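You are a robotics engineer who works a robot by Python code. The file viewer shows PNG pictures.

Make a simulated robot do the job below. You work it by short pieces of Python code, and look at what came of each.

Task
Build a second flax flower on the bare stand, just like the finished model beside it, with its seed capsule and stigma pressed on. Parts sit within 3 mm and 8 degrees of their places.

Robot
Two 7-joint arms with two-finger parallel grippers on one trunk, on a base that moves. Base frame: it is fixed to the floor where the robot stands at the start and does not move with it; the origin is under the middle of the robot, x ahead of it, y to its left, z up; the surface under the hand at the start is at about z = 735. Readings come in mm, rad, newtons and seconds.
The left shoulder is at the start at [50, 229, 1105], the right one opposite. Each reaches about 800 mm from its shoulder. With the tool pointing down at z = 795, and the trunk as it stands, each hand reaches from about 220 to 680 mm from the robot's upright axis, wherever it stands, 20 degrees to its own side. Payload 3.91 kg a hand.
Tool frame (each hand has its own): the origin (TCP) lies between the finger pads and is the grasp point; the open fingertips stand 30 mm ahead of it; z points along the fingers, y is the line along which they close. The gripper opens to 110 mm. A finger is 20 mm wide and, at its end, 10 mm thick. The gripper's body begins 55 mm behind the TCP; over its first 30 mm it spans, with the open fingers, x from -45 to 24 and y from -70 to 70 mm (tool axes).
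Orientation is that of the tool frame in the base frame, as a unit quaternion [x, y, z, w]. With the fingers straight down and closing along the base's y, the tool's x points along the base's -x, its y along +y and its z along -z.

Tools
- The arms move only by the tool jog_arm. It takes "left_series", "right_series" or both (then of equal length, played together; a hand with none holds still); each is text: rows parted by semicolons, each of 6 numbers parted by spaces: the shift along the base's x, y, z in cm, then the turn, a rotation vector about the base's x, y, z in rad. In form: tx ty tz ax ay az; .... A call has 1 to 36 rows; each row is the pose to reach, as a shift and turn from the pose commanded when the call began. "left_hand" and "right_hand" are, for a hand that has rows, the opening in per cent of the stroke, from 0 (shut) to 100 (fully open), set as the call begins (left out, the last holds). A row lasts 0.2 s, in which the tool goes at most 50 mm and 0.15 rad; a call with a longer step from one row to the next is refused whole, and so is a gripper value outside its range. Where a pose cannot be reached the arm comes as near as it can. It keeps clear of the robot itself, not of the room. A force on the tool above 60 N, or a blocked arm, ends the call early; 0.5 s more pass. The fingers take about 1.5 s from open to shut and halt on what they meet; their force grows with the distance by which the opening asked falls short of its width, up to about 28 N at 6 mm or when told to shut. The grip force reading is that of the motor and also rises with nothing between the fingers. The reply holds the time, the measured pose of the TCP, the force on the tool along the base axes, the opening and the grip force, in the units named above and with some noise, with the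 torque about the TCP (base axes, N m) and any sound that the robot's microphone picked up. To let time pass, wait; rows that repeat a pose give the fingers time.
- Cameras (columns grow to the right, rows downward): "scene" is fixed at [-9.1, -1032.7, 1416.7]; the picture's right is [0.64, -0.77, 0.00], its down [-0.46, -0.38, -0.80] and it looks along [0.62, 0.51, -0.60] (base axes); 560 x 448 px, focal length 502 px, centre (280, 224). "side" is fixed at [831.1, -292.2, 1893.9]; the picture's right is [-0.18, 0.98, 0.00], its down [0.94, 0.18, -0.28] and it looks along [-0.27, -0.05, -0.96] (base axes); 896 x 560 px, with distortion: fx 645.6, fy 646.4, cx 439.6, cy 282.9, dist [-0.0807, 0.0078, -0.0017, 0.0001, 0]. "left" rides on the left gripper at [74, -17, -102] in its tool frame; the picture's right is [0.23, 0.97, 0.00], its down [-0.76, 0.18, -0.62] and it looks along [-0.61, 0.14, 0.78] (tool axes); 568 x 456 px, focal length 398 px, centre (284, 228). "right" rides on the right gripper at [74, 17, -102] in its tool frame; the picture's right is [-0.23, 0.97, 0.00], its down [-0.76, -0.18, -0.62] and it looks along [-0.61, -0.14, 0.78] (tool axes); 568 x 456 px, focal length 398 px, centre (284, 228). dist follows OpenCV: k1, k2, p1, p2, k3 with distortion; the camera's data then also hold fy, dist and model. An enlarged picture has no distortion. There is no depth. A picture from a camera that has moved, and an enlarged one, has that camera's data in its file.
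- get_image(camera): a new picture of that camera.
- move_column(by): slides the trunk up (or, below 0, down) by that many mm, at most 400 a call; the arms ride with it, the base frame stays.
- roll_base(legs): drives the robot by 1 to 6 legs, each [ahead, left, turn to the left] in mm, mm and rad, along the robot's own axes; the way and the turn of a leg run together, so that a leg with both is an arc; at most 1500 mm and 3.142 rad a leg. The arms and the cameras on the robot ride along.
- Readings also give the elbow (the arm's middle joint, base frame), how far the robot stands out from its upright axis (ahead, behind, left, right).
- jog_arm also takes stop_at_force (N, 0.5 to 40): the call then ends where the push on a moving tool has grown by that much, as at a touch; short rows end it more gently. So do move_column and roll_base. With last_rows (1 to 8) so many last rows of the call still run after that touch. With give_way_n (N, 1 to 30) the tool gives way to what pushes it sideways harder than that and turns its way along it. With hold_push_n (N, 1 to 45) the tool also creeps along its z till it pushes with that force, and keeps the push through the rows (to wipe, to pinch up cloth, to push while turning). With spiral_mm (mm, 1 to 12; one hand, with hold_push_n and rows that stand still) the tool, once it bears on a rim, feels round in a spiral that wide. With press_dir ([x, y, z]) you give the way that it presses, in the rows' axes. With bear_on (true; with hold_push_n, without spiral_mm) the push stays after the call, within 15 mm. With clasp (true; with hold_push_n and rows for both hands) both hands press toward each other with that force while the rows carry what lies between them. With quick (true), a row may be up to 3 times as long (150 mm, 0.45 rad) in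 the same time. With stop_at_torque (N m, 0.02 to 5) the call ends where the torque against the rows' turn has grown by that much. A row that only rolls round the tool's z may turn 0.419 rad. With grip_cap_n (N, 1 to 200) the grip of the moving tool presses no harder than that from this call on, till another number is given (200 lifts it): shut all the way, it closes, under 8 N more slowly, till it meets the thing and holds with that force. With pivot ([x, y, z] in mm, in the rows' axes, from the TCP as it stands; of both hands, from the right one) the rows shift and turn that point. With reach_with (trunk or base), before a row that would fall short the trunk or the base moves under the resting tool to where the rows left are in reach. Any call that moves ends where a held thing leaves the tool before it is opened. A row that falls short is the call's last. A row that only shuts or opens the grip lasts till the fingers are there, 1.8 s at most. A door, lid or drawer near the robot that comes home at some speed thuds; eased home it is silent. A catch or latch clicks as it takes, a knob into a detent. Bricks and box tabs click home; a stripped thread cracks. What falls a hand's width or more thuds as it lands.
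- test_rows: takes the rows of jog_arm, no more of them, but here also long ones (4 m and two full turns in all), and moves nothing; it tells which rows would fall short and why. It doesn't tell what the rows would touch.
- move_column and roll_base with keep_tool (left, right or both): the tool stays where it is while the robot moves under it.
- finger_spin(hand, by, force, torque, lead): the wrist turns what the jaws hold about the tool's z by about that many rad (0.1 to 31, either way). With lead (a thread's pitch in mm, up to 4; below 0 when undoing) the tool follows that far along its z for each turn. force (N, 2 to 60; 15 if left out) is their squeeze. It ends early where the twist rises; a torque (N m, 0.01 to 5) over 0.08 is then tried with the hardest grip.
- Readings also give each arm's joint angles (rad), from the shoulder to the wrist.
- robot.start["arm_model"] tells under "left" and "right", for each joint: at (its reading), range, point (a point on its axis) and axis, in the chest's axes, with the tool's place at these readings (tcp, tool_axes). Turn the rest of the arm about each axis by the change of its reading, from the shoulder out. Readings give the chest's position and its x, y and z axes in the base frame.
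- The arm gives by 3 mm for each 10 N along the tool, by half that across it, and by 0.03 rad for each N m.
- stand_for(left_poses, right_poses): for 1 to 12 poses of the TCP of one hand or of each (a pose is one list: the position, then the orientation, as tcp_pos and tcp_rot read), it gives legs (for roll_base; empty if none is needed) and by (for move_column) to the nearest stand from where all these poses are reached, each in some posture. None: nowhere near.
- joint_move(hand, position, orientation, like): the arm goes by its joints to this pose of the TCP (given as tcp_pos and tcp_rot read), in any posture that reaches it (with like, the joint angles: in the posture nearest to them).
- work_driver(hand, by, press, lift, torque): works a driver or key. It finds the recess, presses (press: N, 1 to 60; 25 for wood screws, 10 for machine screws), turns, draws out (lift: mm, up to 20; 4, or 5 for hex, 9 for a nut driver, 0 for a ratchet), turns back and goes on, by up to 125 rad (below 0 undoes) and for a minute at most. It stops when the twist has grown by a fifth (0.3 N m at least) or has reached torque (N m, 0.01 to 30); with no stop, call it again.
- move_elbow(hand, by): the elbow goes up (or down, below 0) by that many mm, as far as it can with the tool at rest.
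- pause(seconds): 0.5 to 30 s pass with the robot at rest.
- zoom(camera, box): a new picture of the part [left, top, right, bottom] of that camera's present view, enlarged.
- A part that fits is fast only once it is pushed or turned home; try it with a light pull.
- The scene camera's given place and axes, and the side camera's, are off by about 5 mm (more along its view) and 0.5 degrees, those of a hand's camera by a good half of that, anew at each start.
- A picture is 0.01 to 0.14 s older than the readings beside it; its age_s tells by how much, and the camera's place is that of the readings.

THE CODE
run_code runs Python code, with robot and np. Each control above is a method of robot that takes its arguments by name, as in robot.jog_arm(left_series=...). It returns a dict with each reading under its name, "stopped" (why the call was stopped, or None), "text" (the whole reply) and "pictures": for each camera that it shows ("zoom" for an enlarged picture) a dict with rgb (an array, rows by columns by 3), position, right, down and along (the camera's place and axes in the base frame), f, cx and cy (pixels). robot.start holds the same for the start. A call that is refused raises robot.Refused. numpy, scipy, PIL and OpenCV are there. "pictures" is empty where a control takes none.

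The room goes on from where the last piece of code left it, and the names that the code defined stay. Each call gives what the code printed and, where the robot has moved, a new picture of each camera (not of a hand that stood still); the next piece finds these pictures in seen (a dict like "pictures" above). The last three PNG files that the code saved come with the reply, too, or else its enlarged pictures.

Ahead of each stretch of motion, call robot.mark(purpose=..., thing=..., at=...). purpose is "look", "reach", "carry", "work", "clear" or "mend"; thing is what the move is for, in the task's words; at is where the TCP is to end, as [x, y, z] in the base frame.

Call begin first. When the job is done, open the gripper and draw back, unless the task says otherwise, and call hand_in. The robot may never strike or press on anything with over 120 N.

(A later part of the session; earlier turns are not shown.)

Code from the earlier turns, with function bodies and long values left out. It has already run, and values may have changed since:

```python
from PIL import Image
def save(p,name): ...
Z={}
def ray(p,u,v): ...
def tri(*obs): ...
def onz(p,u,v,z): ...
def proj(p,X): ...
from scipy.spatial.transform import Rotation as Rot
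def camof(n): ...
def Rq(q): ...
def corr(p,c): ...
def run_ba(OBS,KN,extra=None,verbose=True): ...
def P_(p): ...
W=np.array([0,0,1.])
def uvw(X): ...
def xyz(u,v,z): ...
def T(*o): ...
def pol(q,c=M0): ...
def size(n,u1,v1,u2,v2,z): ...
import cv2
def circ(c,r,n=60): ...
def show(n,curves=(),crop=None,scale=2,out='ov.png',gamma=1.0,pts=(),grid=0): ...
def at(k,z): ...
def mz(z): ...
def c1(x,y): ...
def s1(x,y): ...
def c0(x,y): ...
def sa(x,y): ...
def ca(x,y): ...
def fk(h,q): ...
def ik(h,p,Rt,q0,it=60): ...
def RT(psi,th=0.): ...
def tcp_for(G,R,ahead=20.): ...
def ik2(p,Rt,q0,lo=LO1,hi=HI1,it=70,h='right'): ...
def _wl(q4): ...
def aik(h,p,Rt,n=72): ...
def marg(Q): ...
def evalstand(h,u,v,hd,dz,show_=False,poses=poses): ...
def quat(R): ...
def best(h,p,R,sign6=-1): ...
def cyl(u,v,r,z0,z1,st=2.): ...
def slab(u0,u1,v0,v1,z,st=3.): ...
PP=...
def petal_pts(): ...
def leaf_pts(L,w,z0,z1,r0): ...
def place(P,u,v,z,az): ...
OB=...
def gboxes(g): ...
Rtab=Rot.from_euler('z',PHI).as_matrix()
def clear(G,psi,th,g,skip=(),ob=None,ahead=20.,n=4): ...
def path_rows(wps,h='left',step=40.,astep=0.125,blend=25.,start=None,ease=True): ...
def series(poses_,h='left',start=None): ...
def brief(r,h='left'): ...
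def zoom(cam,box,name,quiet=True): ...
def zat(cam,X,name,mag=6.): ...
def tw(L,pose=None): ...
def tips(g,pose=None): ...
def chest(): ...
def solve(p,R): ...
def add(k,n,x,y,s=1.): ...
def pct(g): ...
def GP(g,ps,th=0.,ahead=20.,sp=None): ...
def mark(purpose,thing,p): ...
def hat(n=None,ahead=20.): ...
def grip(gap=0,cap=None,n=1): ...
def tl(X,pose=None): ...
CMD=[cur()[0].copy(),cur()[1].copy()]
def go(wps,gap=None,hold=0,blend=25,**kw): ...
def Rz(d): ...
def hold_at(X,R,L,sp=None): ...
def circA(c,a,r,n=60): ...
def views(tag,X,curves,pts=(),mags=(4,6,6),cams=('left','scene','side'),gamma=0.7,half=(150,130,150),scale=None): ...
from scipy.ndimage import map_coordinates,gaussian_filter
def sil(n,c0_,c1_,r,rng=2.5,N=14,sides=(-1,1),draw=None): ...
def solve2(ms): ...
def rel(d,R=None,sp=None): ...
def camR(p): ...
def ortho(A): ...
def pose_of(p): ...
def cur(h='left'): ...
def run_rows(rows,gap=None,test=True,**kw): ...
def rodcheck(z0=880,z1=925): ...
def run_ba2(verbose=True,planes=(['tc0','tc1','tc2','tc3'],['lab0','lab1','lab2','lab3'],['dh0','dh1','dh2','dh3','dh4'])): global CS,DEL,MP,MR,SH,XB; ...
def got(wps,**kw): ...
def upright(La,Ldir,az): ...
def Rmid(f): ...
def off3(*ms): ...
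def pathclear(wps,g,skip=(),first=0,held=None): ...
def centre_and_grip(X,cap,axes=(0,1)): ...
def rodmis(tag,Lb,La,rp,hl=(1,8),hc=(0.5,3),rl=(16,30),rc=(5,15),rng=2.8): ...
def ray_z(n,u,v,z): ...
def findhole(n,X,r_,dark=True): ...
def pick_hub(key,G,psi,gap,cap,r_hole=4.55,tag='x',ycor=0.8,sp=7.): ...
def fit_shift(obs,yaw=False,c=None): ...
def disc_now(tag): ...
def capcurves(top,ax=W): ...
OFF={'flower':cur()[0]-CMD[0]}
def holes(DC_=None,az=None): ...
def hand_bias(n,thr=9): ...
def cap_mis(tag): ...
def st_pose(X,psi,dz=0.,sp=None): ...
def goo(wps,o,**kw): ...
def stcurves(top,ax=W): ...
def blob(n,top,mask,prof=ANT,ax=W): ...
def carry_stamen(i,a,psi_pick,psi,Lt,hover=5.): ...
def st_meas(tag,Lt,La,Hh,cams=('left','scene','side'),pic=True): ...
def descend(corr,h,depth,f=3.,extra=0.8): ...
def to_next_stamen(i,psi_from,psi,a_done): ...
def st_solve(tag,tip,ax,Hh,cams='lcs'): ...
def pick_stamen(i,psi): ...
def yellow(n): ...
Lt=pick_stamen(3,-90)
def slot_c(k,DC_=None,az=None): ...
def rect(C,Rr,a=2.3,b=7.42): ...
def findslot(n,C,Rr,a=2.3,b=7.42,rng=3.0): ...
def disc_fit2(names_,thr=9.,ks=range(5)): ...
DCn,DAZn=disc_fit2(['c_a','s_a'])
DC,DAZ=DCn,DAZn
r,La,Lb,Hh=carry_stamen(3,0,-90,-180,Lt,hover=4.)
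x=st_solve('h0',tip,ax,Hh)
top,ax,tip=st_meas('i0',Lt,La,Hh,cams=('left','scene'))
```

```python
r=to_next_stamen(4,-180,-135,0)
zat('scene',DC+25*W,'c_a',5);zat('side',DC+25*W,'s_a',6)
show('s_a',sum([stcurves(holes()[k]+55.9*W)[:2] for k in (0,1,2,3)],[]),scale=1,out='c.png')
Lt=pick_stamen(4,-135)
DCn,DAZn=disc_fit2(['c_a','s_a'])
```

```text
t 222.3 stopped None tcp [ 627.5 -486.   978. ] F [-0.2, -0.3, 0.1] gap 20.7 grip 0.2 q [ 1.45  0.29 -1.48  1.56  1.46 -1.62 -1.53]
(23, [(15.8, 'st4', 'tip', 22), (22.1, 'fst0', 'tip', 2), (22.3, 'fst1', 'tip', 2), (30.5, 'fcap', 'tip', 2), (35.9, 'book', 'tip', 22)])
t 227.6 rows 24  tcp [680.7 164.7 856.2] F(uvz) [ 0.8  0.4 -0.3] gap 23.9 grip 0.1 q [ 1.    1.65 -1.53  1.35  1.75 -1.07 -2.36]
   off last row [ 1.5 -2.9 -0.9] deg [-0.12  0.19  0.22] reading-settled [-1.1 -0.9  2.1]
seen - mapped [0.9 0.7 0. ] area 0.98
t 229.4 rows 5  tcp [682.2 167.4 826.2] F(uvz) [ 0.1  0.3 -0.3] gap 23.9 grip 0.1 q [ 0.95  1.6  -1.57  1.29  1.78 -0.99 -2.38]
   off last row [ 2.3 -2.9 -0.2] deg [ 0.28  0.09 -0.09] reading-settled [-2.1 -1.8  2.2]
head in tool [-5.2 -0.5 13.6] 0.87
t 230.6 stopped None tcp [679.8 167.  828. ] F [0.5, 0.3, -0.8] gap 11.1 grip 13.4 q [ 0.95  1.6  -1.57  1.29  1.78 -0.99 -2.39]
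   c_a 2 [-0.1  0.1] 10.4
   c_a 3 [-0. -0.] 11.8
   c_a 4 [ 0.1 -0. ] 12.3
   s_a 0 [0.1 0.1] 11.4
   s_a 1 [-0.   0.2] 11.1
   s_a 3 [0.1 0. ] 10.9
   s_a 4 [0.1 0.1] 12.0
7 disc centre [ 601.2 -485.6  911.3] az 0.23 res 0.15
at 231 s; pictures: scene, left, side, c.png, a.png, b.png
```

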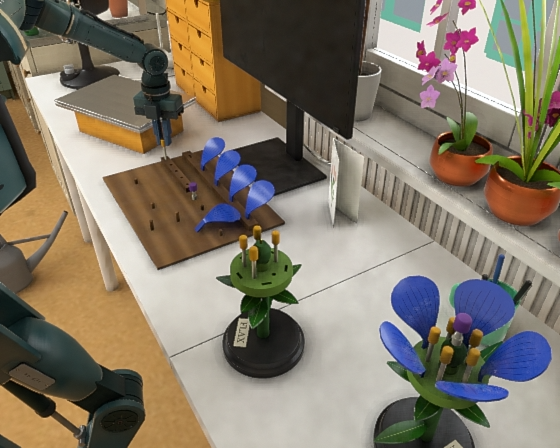

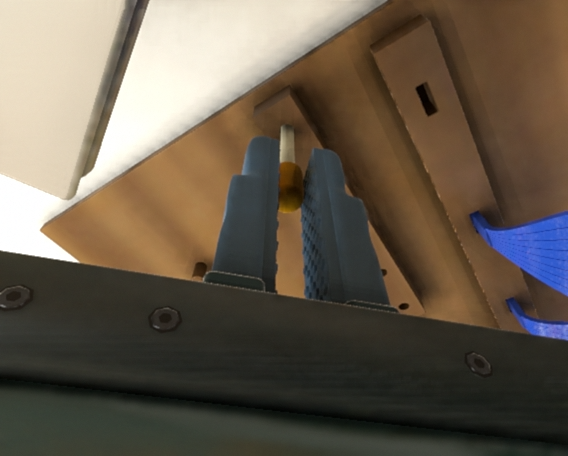

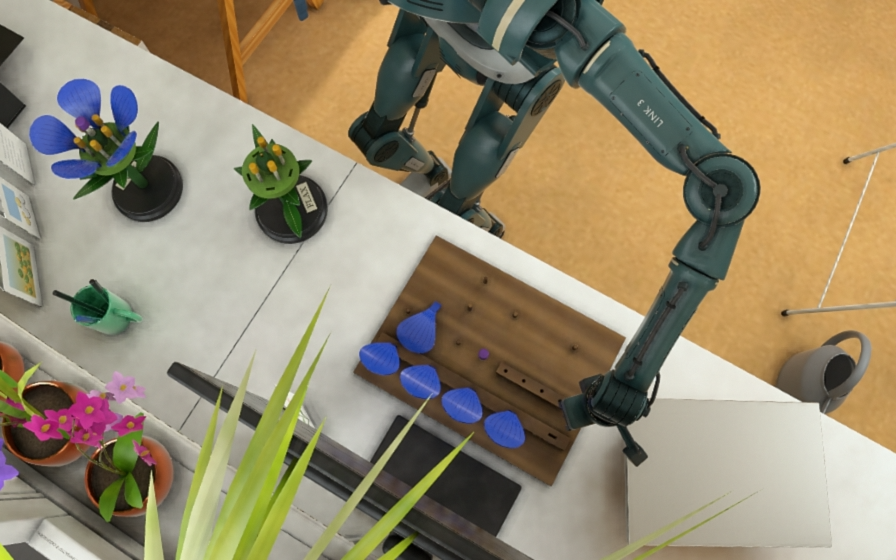

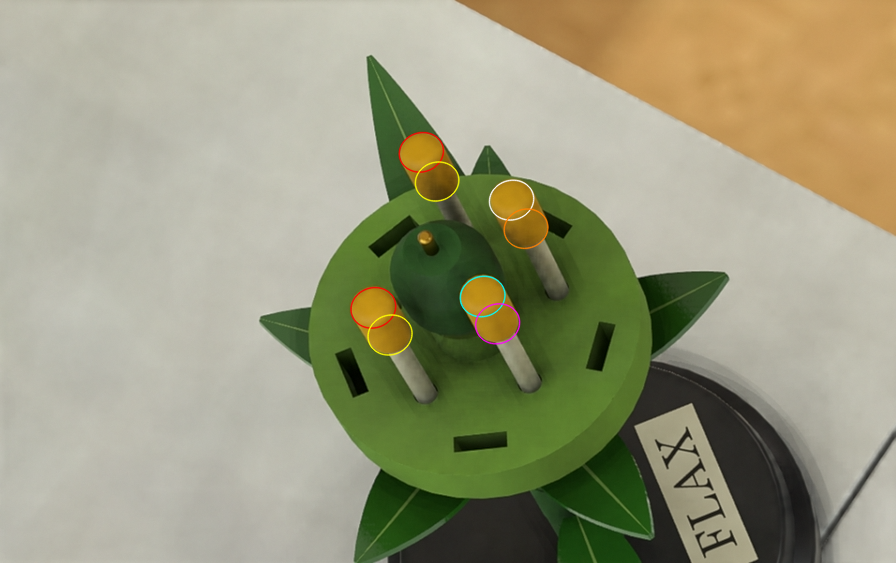

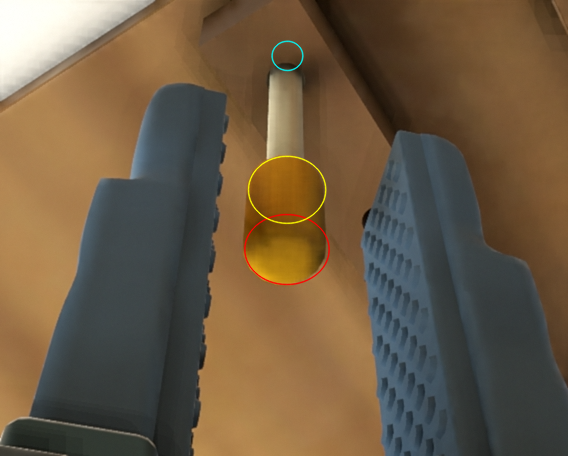

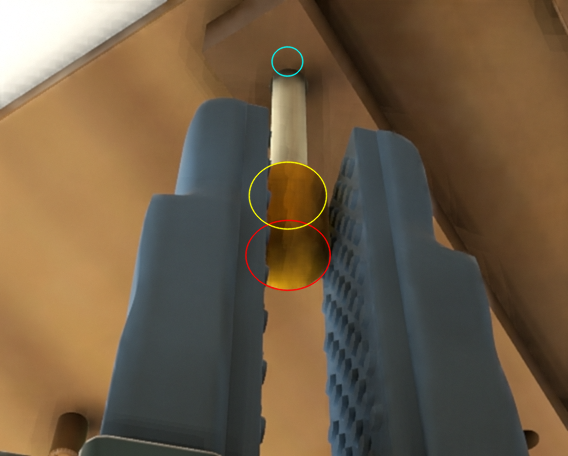

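```python
DC,DAZ=DCn,DAZn
def plan_stamen(i,a,psi_pick,psi,Lt,hover=4.):
    pg,Rg=cur();La=Rg.T@W;La[1]=0;La/=np.linalg.norm(La);Lb=Lt-70*La;B0=tw(Lb);Hh=holes()[a]
    def Ru(ps): return upright(La,np.array([-1.,0,0]),ps)
    f=lambda t:Ru(psi_pick+(psi-psi_pick)*t)
    OB.pop('st%d'%i,None)
    p0=hold_at(B0+24*W,Rg,Lb,12.);dp=CMD[0]-pg
    mids=[hold_at(xyz(672,40,850),f(0.15),Lb),hold_at(xyz(650,-300,970),f(0.70),Lb),hold_at(Hh+xyz(10,40,74),f(.97),Lb),hold_at(Hh+xyz(1,-3,70),f(1),Lb,30.),hold_at(Hh+40*W,f(1),Lb,25.),hold_at(Hh+hover*W,f(1),Lb,16.)]
    wp=[(p0[0]+dp,)+p0[1:],(p0[0]+dp+50*W,p0[1])]+[(w[0]-OFF['flower'],)+tuple(w[1:]) for w in mids]
    print(pathclear(wp,12,('tray',),first=3,held=[('part',Lt-35*La,[3,3,35])]))
    return wp,La,Lb,Hh,hold_at(Hh-14*W,f(1),Lb)[0]
wp,La,Lb,Hh,endp=plan_stamen(4,4,-135,-252,Lt)
rows=path_rows(wp,start=CMD)
for p,R in rows[-9:]: print(uvw(p+OFF['flower']+R@Lb-Hh))
print(robot.test_rows(left_series=series(rows,start=CMD))['text'])
```

```text
(27, [(3.5, 'fdisc', 'part', 26), (4.9, 'fcap', 'part', 25), (6.2, 'fst3', 'tip', 26), (7.4, 'fst0', 'tip', 26), (15.3, 'rod', 'part', 25)])
[ 25.2 123.9  66.4]
[18.6 87.7 69.7]
[11.8 50.1 72.8]
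[ 5.8 19.9 72.1]
[ 1.2 -0.3 63.7]
[ 0.2 -0.5 43.3]
[ 0.  -0.  25.6]
[ 0.  -0.  10.7]
[ 0. -0.  4.]
every row is in reach
at 231 s; pictures: scene, side
```

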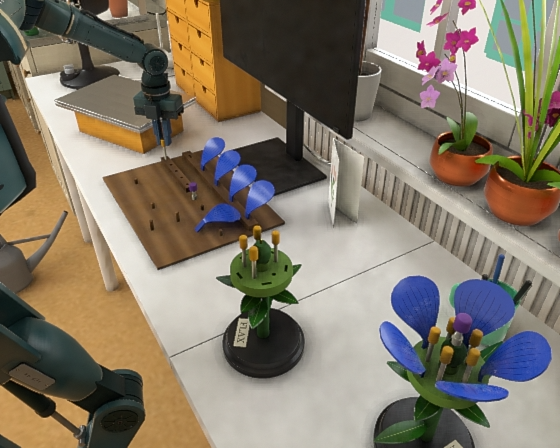

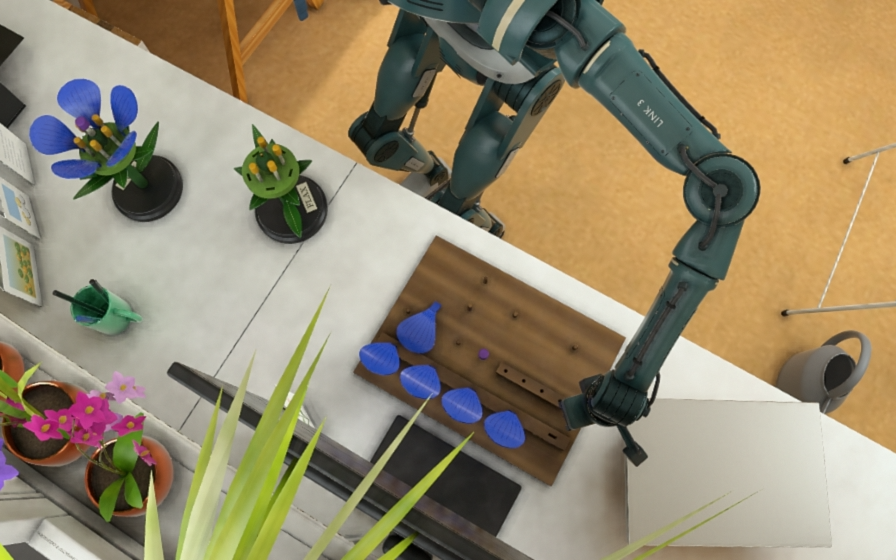

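```python
mark('carry','stamen into its hole',endp)
r=go(wp,hold=1)
top,ax,tip=st_meas('h4',Lt,La,Hh)
x=st_solve('h4',tip,ax,Hh,'lc')
```

```text
t 236.4 rows 28  tcp [ 608.9 -514.3  999.7] F(uvz) [-1.1  0.6  0.8] gap 11.1 grip 12.9 q [ 1.44  0.19 -1.39  1.53  1.43 -1.71 -2.73]
   off last row [ 0.4 -2.3  1. ] deg [-0.03  0.1   0.24] reading-settled [-1.  -1.4 -0. ]
pred tip - hole [-1.9 -0.1  4.7]
l_h4 crop None scale 2 mm/px 0.122
c_h4 crop (149, 93, 409, 353) scale 3 mm/px 0.246
s_h4 crop (302, 132, 602, 432) scale 3 mm/px 0.285
l_h4 [-0.8 -0.5  0. ] off 0.40 {-1: 0.34, 1: 0.46} hole [-1.1  0.3  0. ] 5.8
c_h4 [ 0.9 -0.5 -0. ] off 1.28 {-1: 1.22, 1: 1.34} hole [-0.1 -0.1  0. ] 7.6
tip - hole [-0.9 -1.   0. ] [0. 0.] 2
at 236 s; pictures: scene, left, side, v_left.png, v_scene.png, v_side.png
```

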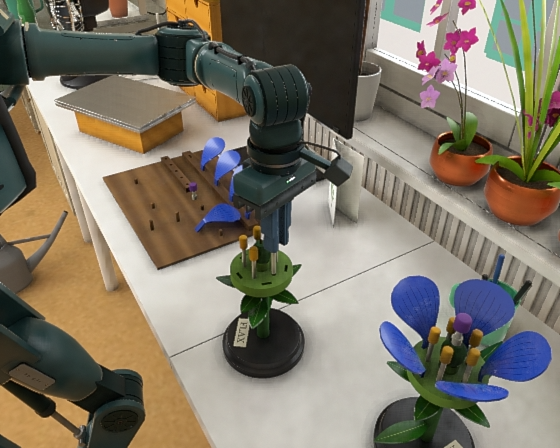

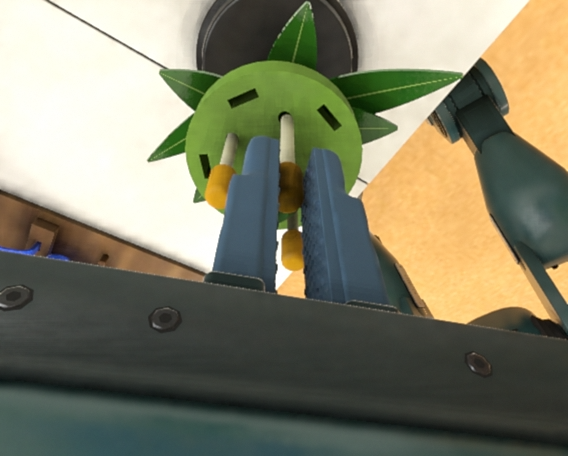

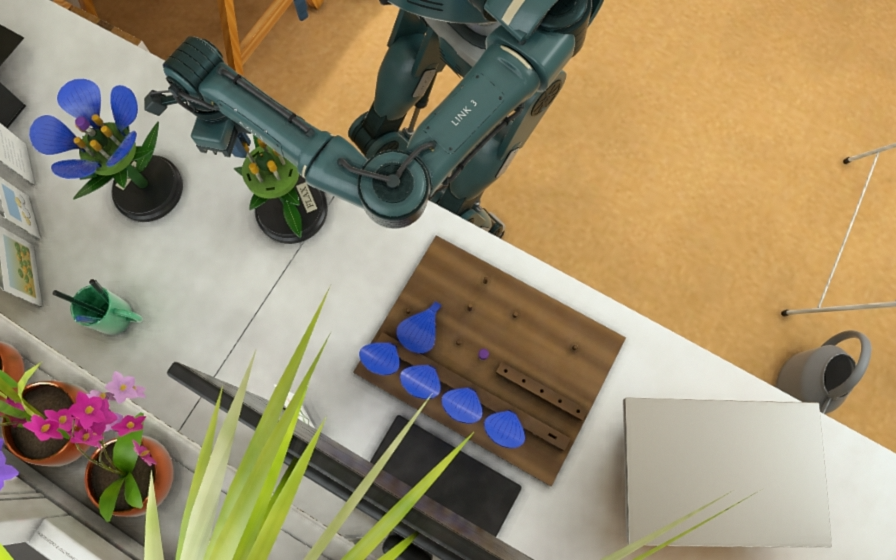

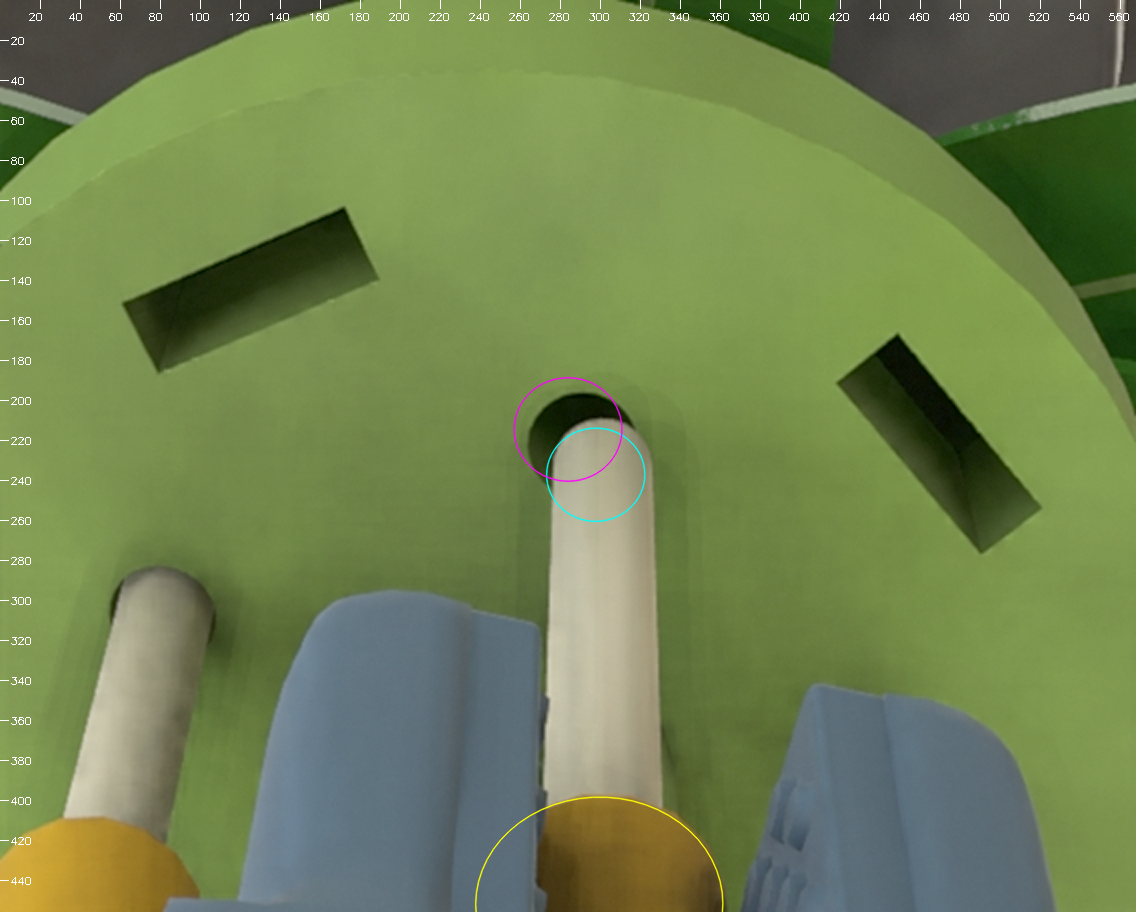

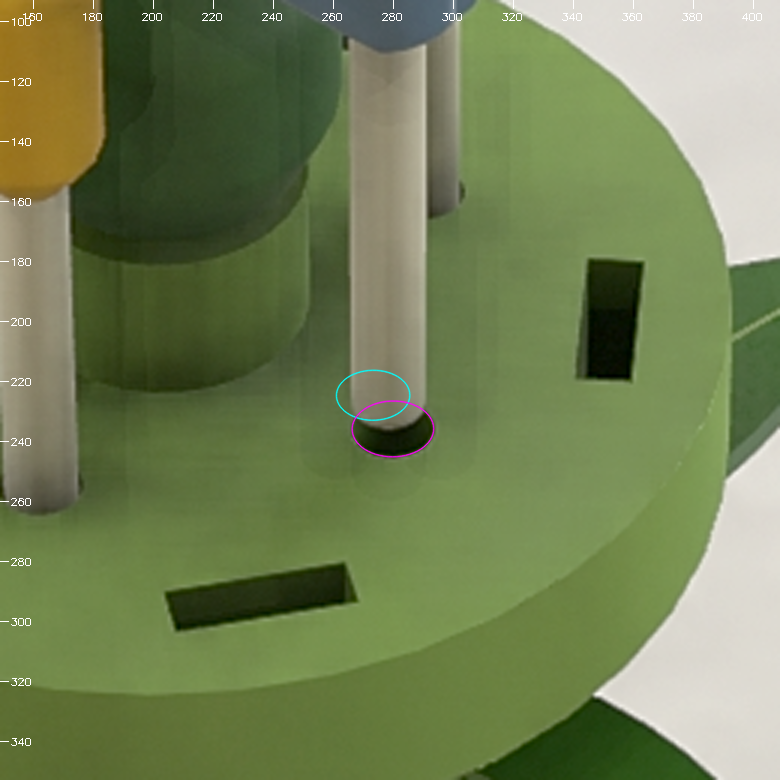

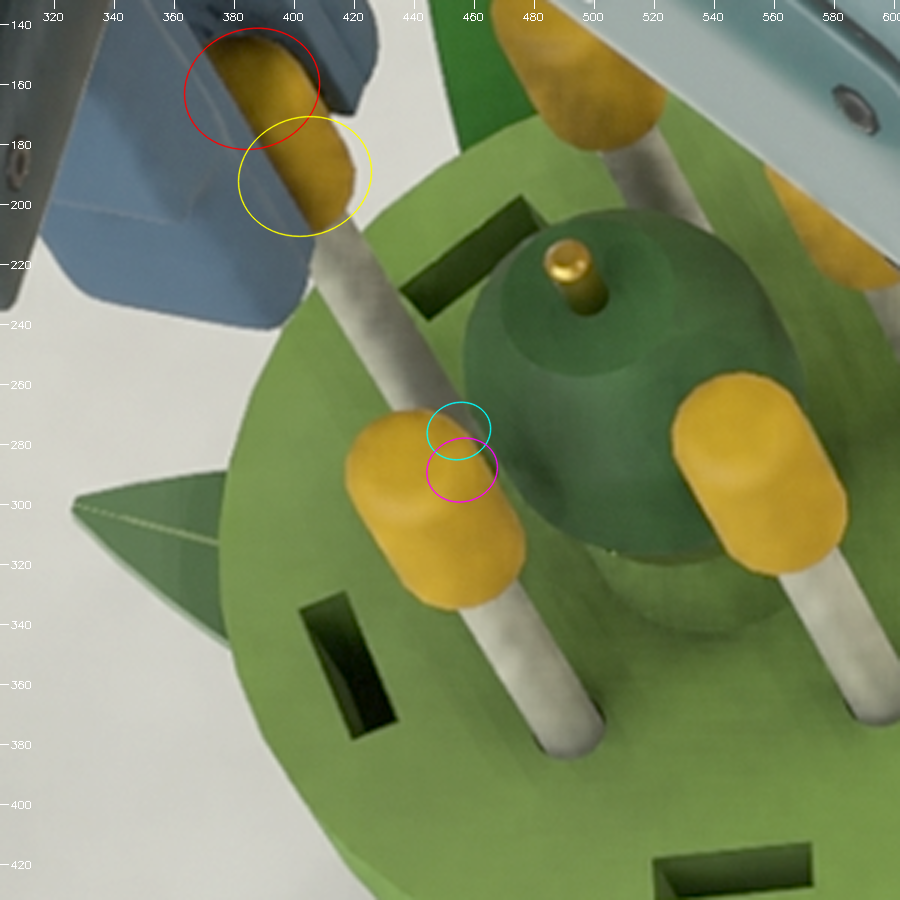

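```python
r=descend(-x,3.3,14,extra=0.5)
top,ax,tip=st_meas('i4',Lt,La,Hh,cams=('left','scene'))
```

```text
t 239.2 rows 13  tcp [ 611.  -514.1  982.5] F(uvz) [0.6 1.  0.1] gap 11.1 grip 13.4 q [ 1.44  0.2  -1.47  1.52  1.44 -1.63 -2.74]
   off last row [ 1.5 -3.1  1.6] deg [-0.1   0.06  0.28] reading-settled [-0.6 -1.  -0.1]
pred tip - hole [  0.2  -0.1 -12.5]
l_i4 crop None scale 2 mm/px 0.114
c_i4 crop (149, 93, 409, 353) scale 3 mm/px 0.246
at 239 s; pictures: scene, left, side, v_left.png, v_scene.png
```

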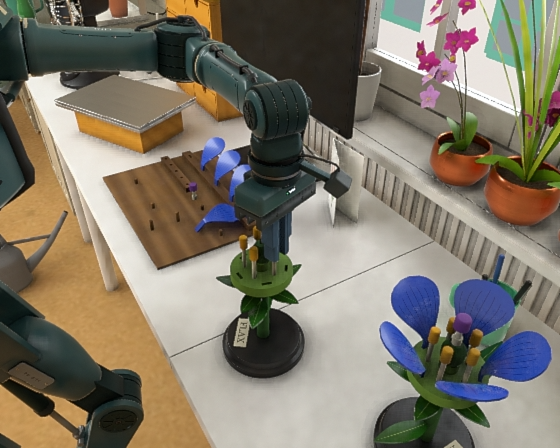

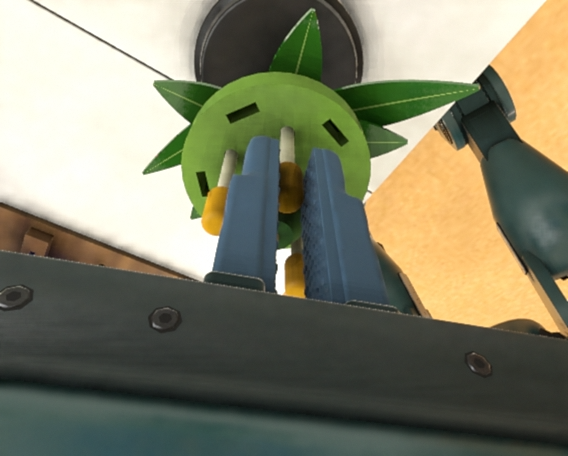

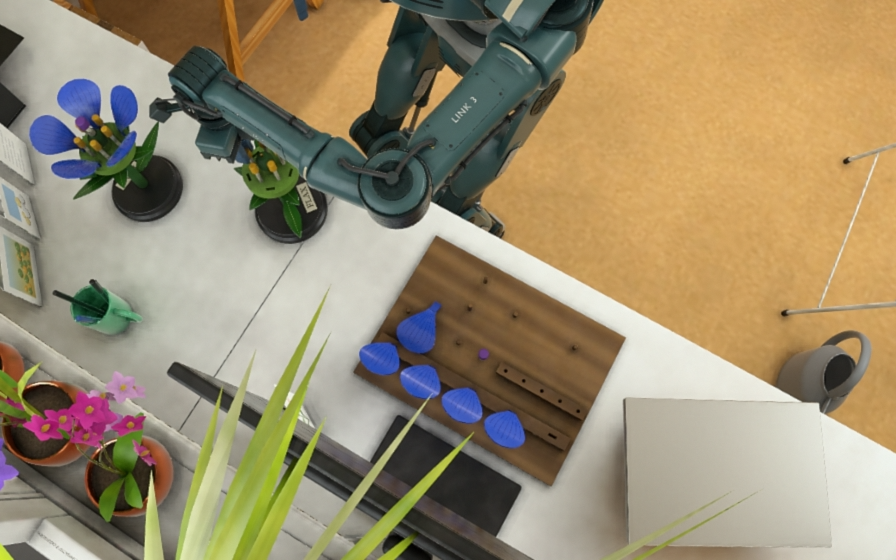

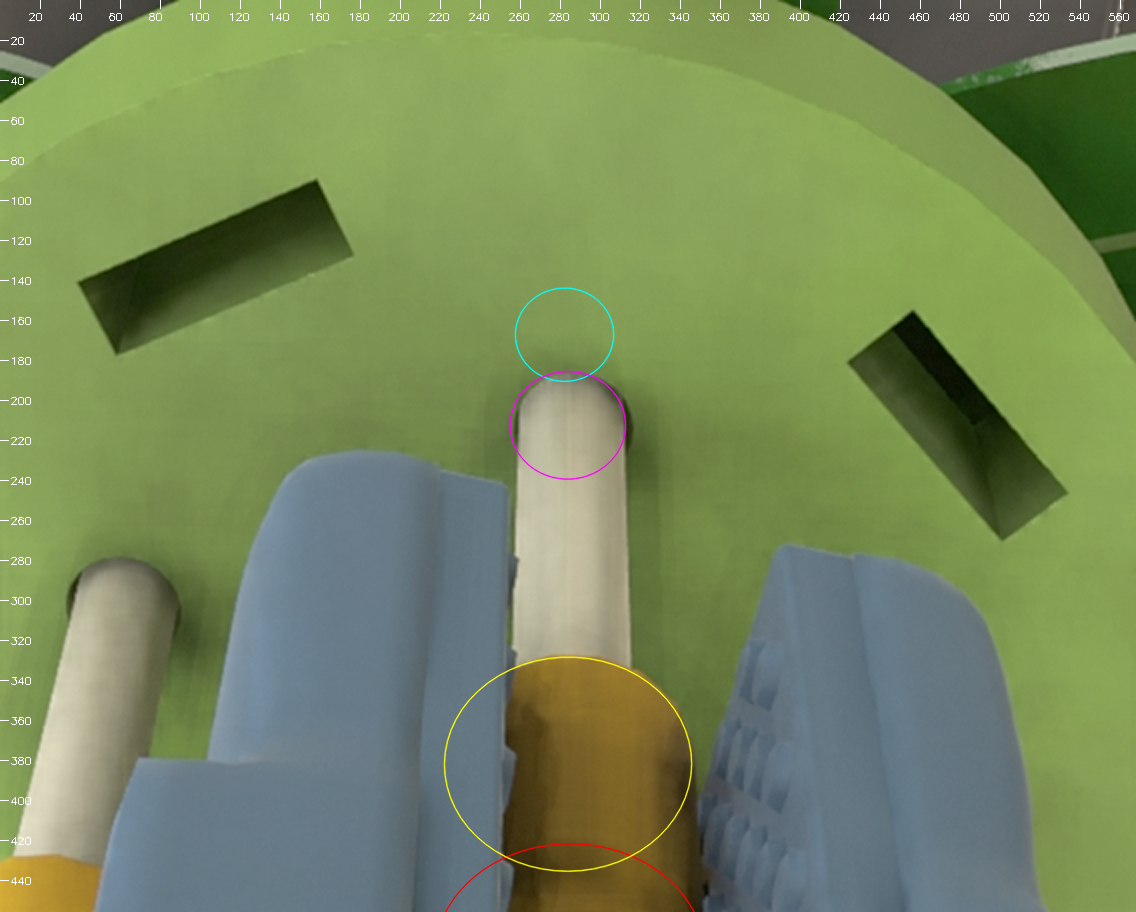

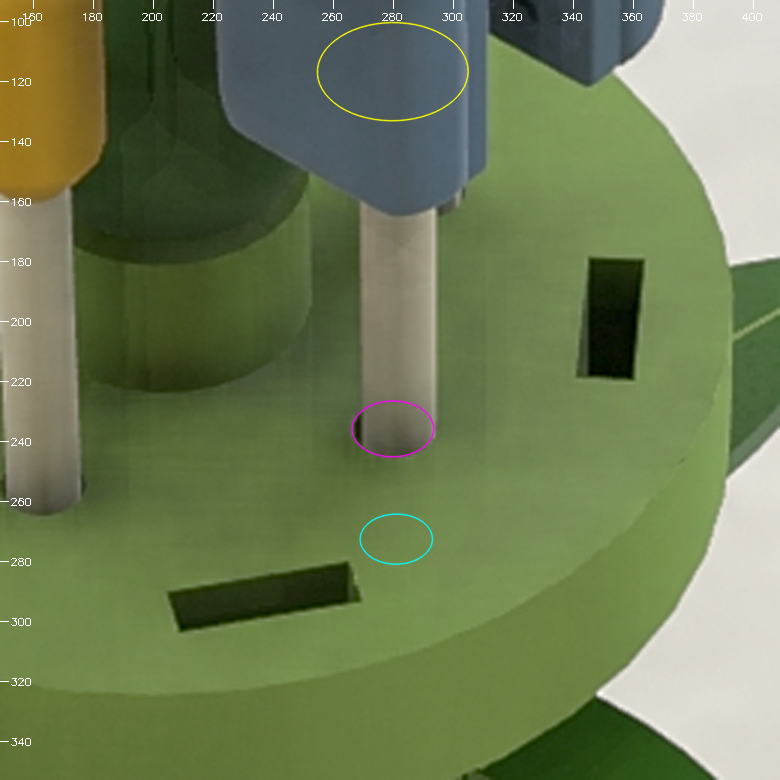

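```python
print(PP)
print([k for k in Z.keys()])
P0c=xyz(680,-147,760)
zat('scene',P0c,'c_p0',6);zat('side',P0c,'s_p0',6)
def ptw(P): return np.asarray(P)@Rtab.T
show('c_p0',pts=ptw(OB['P0'][::37]),scale=2,out='a.png',grid=20);show('s_p0',pts=ptw(OB['P0'][::37]),scale=1.5,out='b.png',grid=20)
```

```text
[[ 0.   0.   7. ]
 [ 0.  26.   7. ]
 [ 3.  36.   9.5]
 [ 7.5 44.  14. ]
 [14.5 52.  24. ]
 [21.5 59.  29. ]
 [30.  65.  33. ]
 [38.  70.  33. ]
 [46.  74.  29. ]
 [53.  77.  21. ]
 [60.  80.   9. ]
 [63.  81.   2. ]]
['s_tray', 's_model', 'c_model', 'c_tray', 'c_stand', 's_stand', 'c_tray2', 'r_tray', 'l_tray', 'c_model2', 's_model2', 's_model3', 's_a', 's_b', 's_c', 'c_a', 'c_b', 'c_c', 's_rh', 's_d', 'r_pet', 'r_stand', 'l_disc', 'l_cal', 'c_m3', 'c_p1', 's_p1', 'c_p0', 's_all', 'c_all', 'c_cap', 'c_mcap', 'l_1', 'c_1', 's_1', 'l_2', 'l_3', 'l_f1', 'l_f2', 'l_4', 's_4', 's_5', 'l_5', 'l_a1', 'c_a1', 's_a1', 'l_a2', 'c_a2', 'l_a3', 'c_a3', 'l_b0', 'c_b0', 's_b0', 'c_rod', 's_rod', 'l_t', 'c_t', 'l_b1', 'c_b1', 's_b1', 'l_b2', 'c_b2', 's_b2', 'l_b3', 'c_b3', 's_b3', 'l_b4', 's_b4', 'l_c0', 'c_c0', 'l_c1', 's_la', 'c_la', 'l_c2', 'c_c2', 'c_c3', 'l_d0', 'c_st', 'l_d1', 'l_d2', 'c_d2', 'l_d3', 'c_d3', 's_d3', 'l_d4', 'c_d4', 'l_e0', 's_st', 'l_e1', 'l_e3', 'c_e3', 's_e3', 'l_f0', 'l_f3', 'c_f3', 's_f3', 'c_f4', 's_f4', 'c_f5', 's_f5', 'c_f6', 's_f6', 'l_g0', 'c_g0', 'l_g1', 'l_g3', 'c_g3', 's_g3', 'l_g4', 'c_g4', 'l_g5', 'c_g5', 'l_g6', 'c_g6', 'l_h0', 'l_h1', 'l_h2', 'l_h3', 'c_h3', 's_h3', 'l_i3', 'c_i3', 's_i3', 'l_a', 'c_h2', 's_h2', 'l_i2', 'c_i2', 'c_h1', 's_h1', 'l_i1', 'c_i1', 's_i1', 'c_h0', 's_h0', 'l_i0', 'c_i0', 'l_h4', 'c_h4', 's_h4', 'l_i4', 'c_i4']
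at 239 s; pictures: a.png, b.png
```

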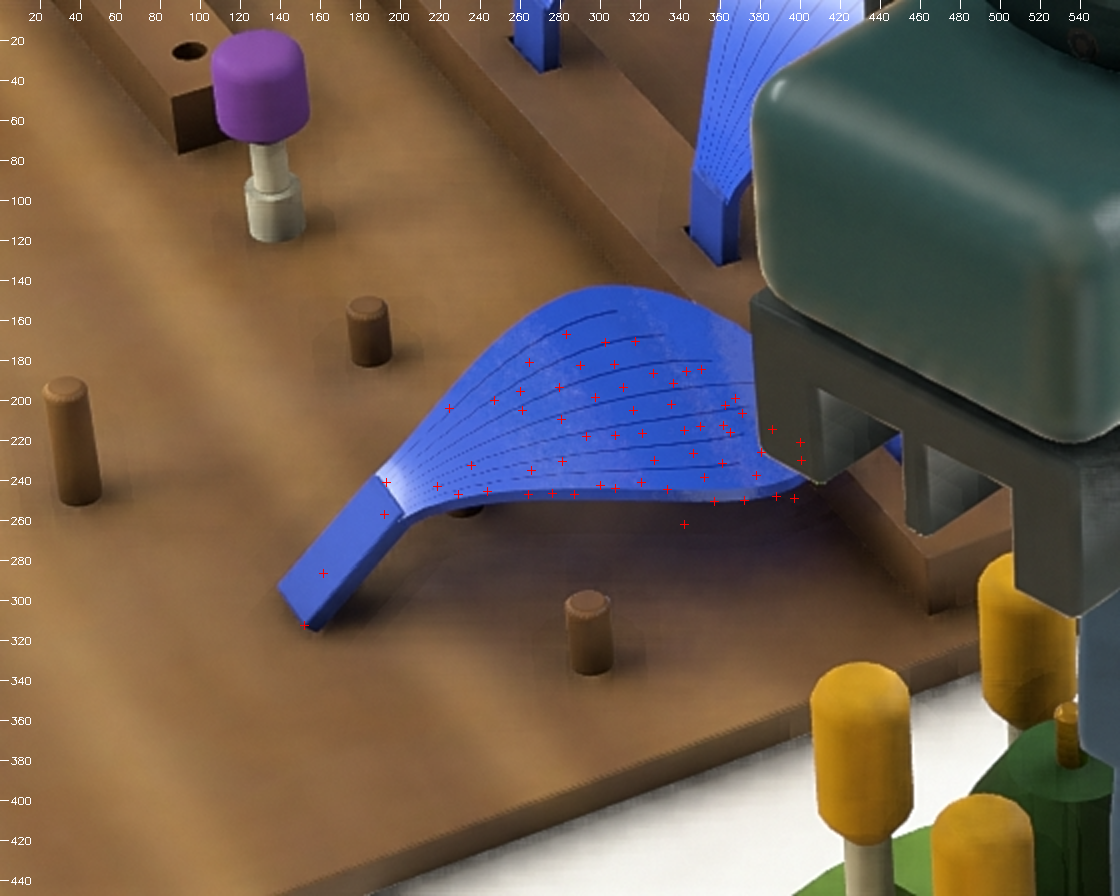

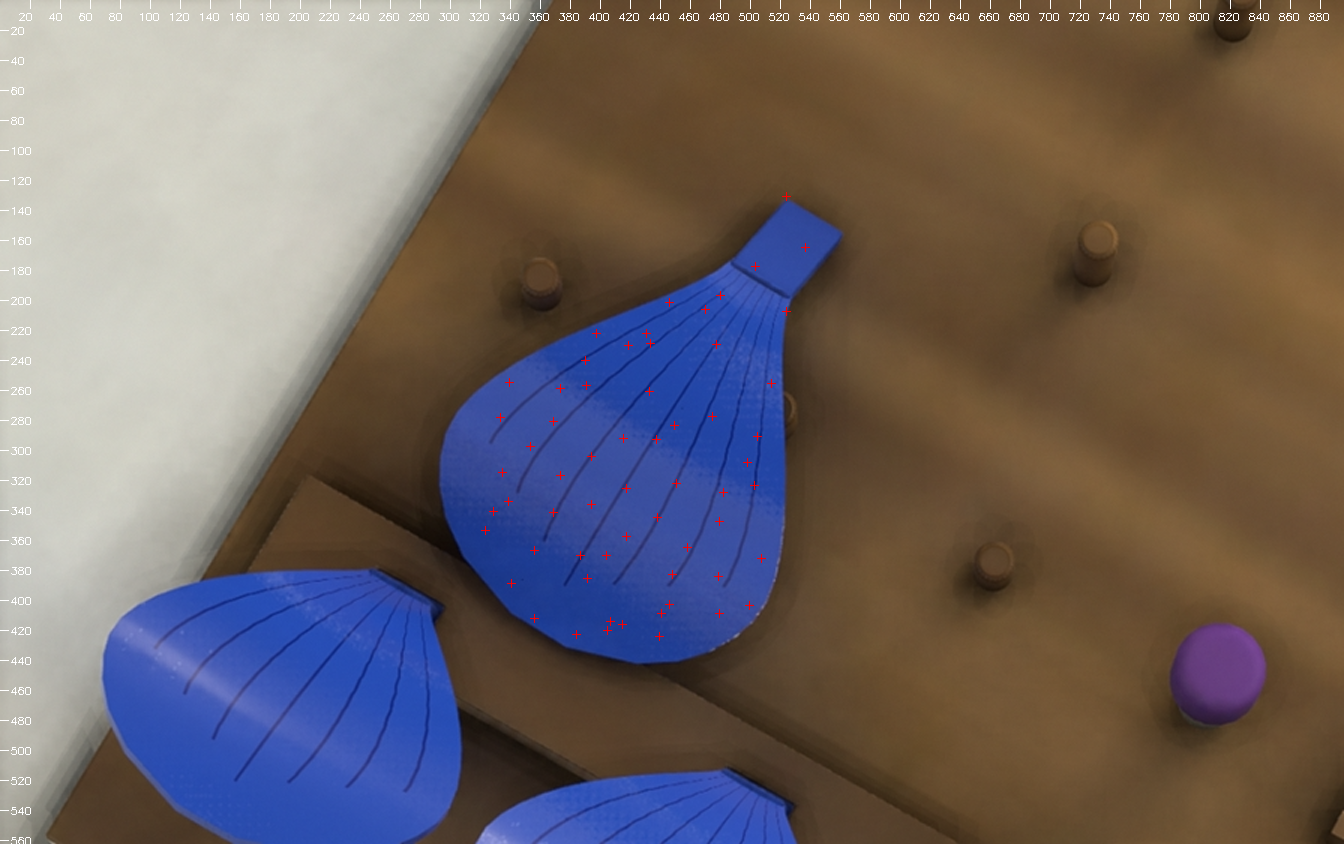

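```python
from scipy.interpolate import PchipInterpolator,CubicSpline
from scipy.optimize import least_squares
TK=np.array([0,.1,.2,.3,.4,.5,.6,.7,.8,.88,.94,1.])
SH0=dict(ang=np.array([8.,32,48,60,68,72.]),L=86.,w=np.array([6.9,9,13.5,21,27,31,33,32,27.5,21,14,4.]),cup=np.array([0.,2,4,2]),th=2.5,tab=np.array([3.6,13.7,26.5]))
def pack(S): return np.r_[S['ang'],S['L'],S['w'],S['cup'],S['th'],S['tab']]
def unpack(x): return dict(ang=x[:6],L=x[6],w=x[7:19],cup=x[19:23],th=x[23],tab=x[24:27])
NT,NE=34,9
def pverts(S):
    t=np.r_[np.linspace(0,.84,NT-10,endpoint=False),np.linspace(.84,1,10)];tt=np.linspace(0,1,201)
    a=np.radians(CubicSpline(np.linspace(0,1,6),S['ang'])(tt));ds=S['L']/200
    r=np.r_[0,np.cumsum((np.sin(a[1:])+np.sin(a[:-1]))/2)]*ds;z=S['tab'][2]+np.r_[0,np.cumsum((np.cos(a[1:])+np.cos(a[:-1]))/2)]*ds
    r,z,a=[np.interp(t,tt,q) for q in (r,z,a)];w=CubicSpline(TK,S['w'])(t);c=CubicSpline(np.linspace(0,1,4),S['cup'])(t)
    e=np.linspace(-1,1,NE);nx,nz=-np.cos(a),np.sin(a);out=[]
    for s in (1,-1):
        o=c[:,None]*e**2+s*S['th']/2
        out.append(np.stack([r[:,None]+o*nx[:,None],w[:,None]*e,z[:,None]+o*nz[:,None]],-1).reshape(-1,3))
    a_,b_,h=S['tab']
    box=np.array([[x*a_/2,y*b_/2,zz] for zz in (0,h) for x,y in ((-1,-1),(1,-1),(1,1),(-1,1))])
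    return np.concatenate(out+[box])
def pfaces():
    F=[];I=lambda s,i,j:s*NT*NE+i*NE+j
    for i in range(NT-1):
        for j in range(NE-1):
            F.append([I(0,i,j),I(0,i+1,j),I(0,i+1,j+1),I(0,i,j+1)]);F.append([I(1,i,j),I(1,i,j+1),I(1,i+1,j+1),I(1,i+1,j)])
        F.append([I(0,i,0),I(1,i,0),I(1,i+1,0),I(0,i+1,0)]);F.append([I(0,i,NE-1),I(0,i+1,NE-1),I(1,i+1,NE-1),I(1,i,NE-1)])
    for j in range(NE-1):
        F.append([I(0,0,j),I(0,0,j+1),I(1,0,j+1),I(1,0,j)]);F.append([I(0,NT-1,j),I(1,NT-1,j),I(1,NT-1,j+1),I(0,NT-1,j+1)])
    b=2*NT*NE
    F+=[[b+3,b+2,b+1,b],[b+4,b+5,b+6,b+7]]+[[b+k,b+(k+1)%4,b+4+(k+1)%4,b+4+k] for k in range(4)]
    F=np.array(F);E={}
    for fi,f in enumerate(F):
        for k in range(4): E.setdefault(tuple(sorted((f[k],f[(k+1)%4]))),[]).append(fi)
    return F,np.array(list(E.keys())),np.array(list(E.values()))
PF,PE,PEF=pfaces();NB=2*NT*NE
BL={}
def blueness(n):
    if n not in BL or BL[n][0] is not Z[n]['rgb']:
        a=gaussian_filter(np.asarray(Z[n]['rgb'],float),(0.7,0.7,0));BL[n]=(Z[n]['rgb'],(a[...,2]-np.maximum(a[...,0],a[...,1]))/(a[...,2]+25),a)
    return BL[n][1],BL[n][2]
def contour(n,Vw,step=1.5):
    p=P_(n);q=proj(p,Vw);Q=q[PF];ar=np.cross(Q[:,2]-Q[:,0],Q[:,3]-Q[:,1]);sil_=(ar[PEF[:,0]]>0)!=(ar[PEF[:,1]]>0)
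    h,w=Z[n]['rgb'].shape[:2];m=np.zeros((h*2,w*2),np.uint8)
    for f in np.round((Q*2-0.5)*16).astype(np.int32): cv2.fillConvexPoly(m,f,1,8,4)
    out=[]
    for i,j in PE[sil_]:
        L=np.linalg.norm(Vw[i]-Vw[j]);d=q[j]-q[i];l=np.linalg.norm(d)
        if l<0.7: continue
        nr=np.array([d[1],-d[0]])/l;k=max(1,int(round(L/step)))
        for f in (np.arange(k)+.5)/k:
            c=q[i]+f*d
            if not(4<c[0]<w-4 and 4<c[1]<h-4): continue
            a,b=[m[int((c[1]+s*1.6*nr[1])*2),int((c[0]+s*1.6*nr[0])*2)] for s in (1,-1)]
            if a!=b: out.append((i,j,f,*(nr if b else -nr)))
    return np.array(out).reshape(-1,5),q
def edge_obs(n,Vw,rng):
    C,q=contour(n,Vw)
    if not len(C): return np.zeros((0,7))
    i,j,f,nr=C[:,0].astype(int),C[:,1].astype(int),C[:,2],C[:,3:5];c=q[i]+f[:,None]*(q[j]-q[i])
    p=P_(n);k=Z[n]['f']/((Vw.mean(0)-p['position'])@p['along']);ts=np.arange(-rng*k-3,rng*k+3.01,0.25)
    Bn,A=blueness(n);X=c[:,None]+ts[None,:,None]*nr[:,None]-0.5
    B=map_coordinates(Bn,[X[...,1],X[...,0]],order=1,mode='nearest');col=np.stack([map_coordinates(A[...,ch],[X[...,1],X[...,0]],order=1,mode='nearest') for ch in range(3)],-1)
    out=[]
    for a in range(len(C)):
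        b=B[a]>0.27;x=np.nonzero(b[12:-13]&~b[13:-12])[0]+12
        x=[u for u in x if B[a,u+12]<0.12 and B[a,u-9]>0.3]
        if not x: continue
        u=min(x,key=lambda u:abs(ts[u]));ci,co=col[a,u-9],col[a,u+10];s=(col[a,u-9:u+11]-co)@(ci-co)/((ci-co)@(ci-co));v=np.nonzero((s[:-1]>=.5)&(s[1:]<.5))[0]
        if not len(v): continue
        v=v[-1];t=ts[u-9+v]+0.25*(s[v]-.5)/(s[v]-s[v+1]);out.append((*C[a],(c[a]+t*nr[a])@nr[a],k))
    return np.array(out).reshape(-1,7)
def e_res(n,Vw,O):
    i,j=O[:,0].astype(int),O[:,1].astype(int);X=Vw[i]+O[:,2:3]*(Vw[j]-Vw[i])
    return (O[:,5]-(proj(n,X)*O[:,3:5]).sum(1))/O[:,6]
def pw(V,pose): return pose[0]+V@pose[1].T
def pshow(n,poses,S=None,out='a.png',crop=None,scale=2,curves=(),rng=None):
    V=pverts(S or SH);im=show(n,curves,crop=crop,scale=scale,out=None,grid=20,gamma=0.8);x0,y0=crop[:2] if crop else (0,0)
    for ps in poses:
        C,q=contour(n,pw(V,ps),0.8)
        for i,j,f,_,_ in C:
            c=(q[int(i)]+f*(q[int(j)]-q[int(i)])-[x0,y0])*scale-.5;cv2.circle(im,tuple(np.round(c*16).astype(int)),12,(255,255,0),-1,cv2.LINE_AA,4)
    Image.fromarray(im).save(out)
SH=SH0
Ry=lambda d:Rot.from_euler('y',d,degrees=True).as_matrix()
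PET={0:(xyz(626,-145,743.4),Rtab@Rz(-2.5)@Ry(51))}
for k,v in zip((1,2,3,4),(-175.3,-95.3,-15.2,64.9)): PET[k]=(xyz(738.5,v,742),Rtab@Ry(3))
pshow('s_p0',[PET[0],PET[1],PET[2]],out='a.png',scale=1.5);pshow('c_p0',[PET[0],PET[2],PET[3]],out='b.png')
```

```text
at 239 s; pictures: a.png, b.png
```

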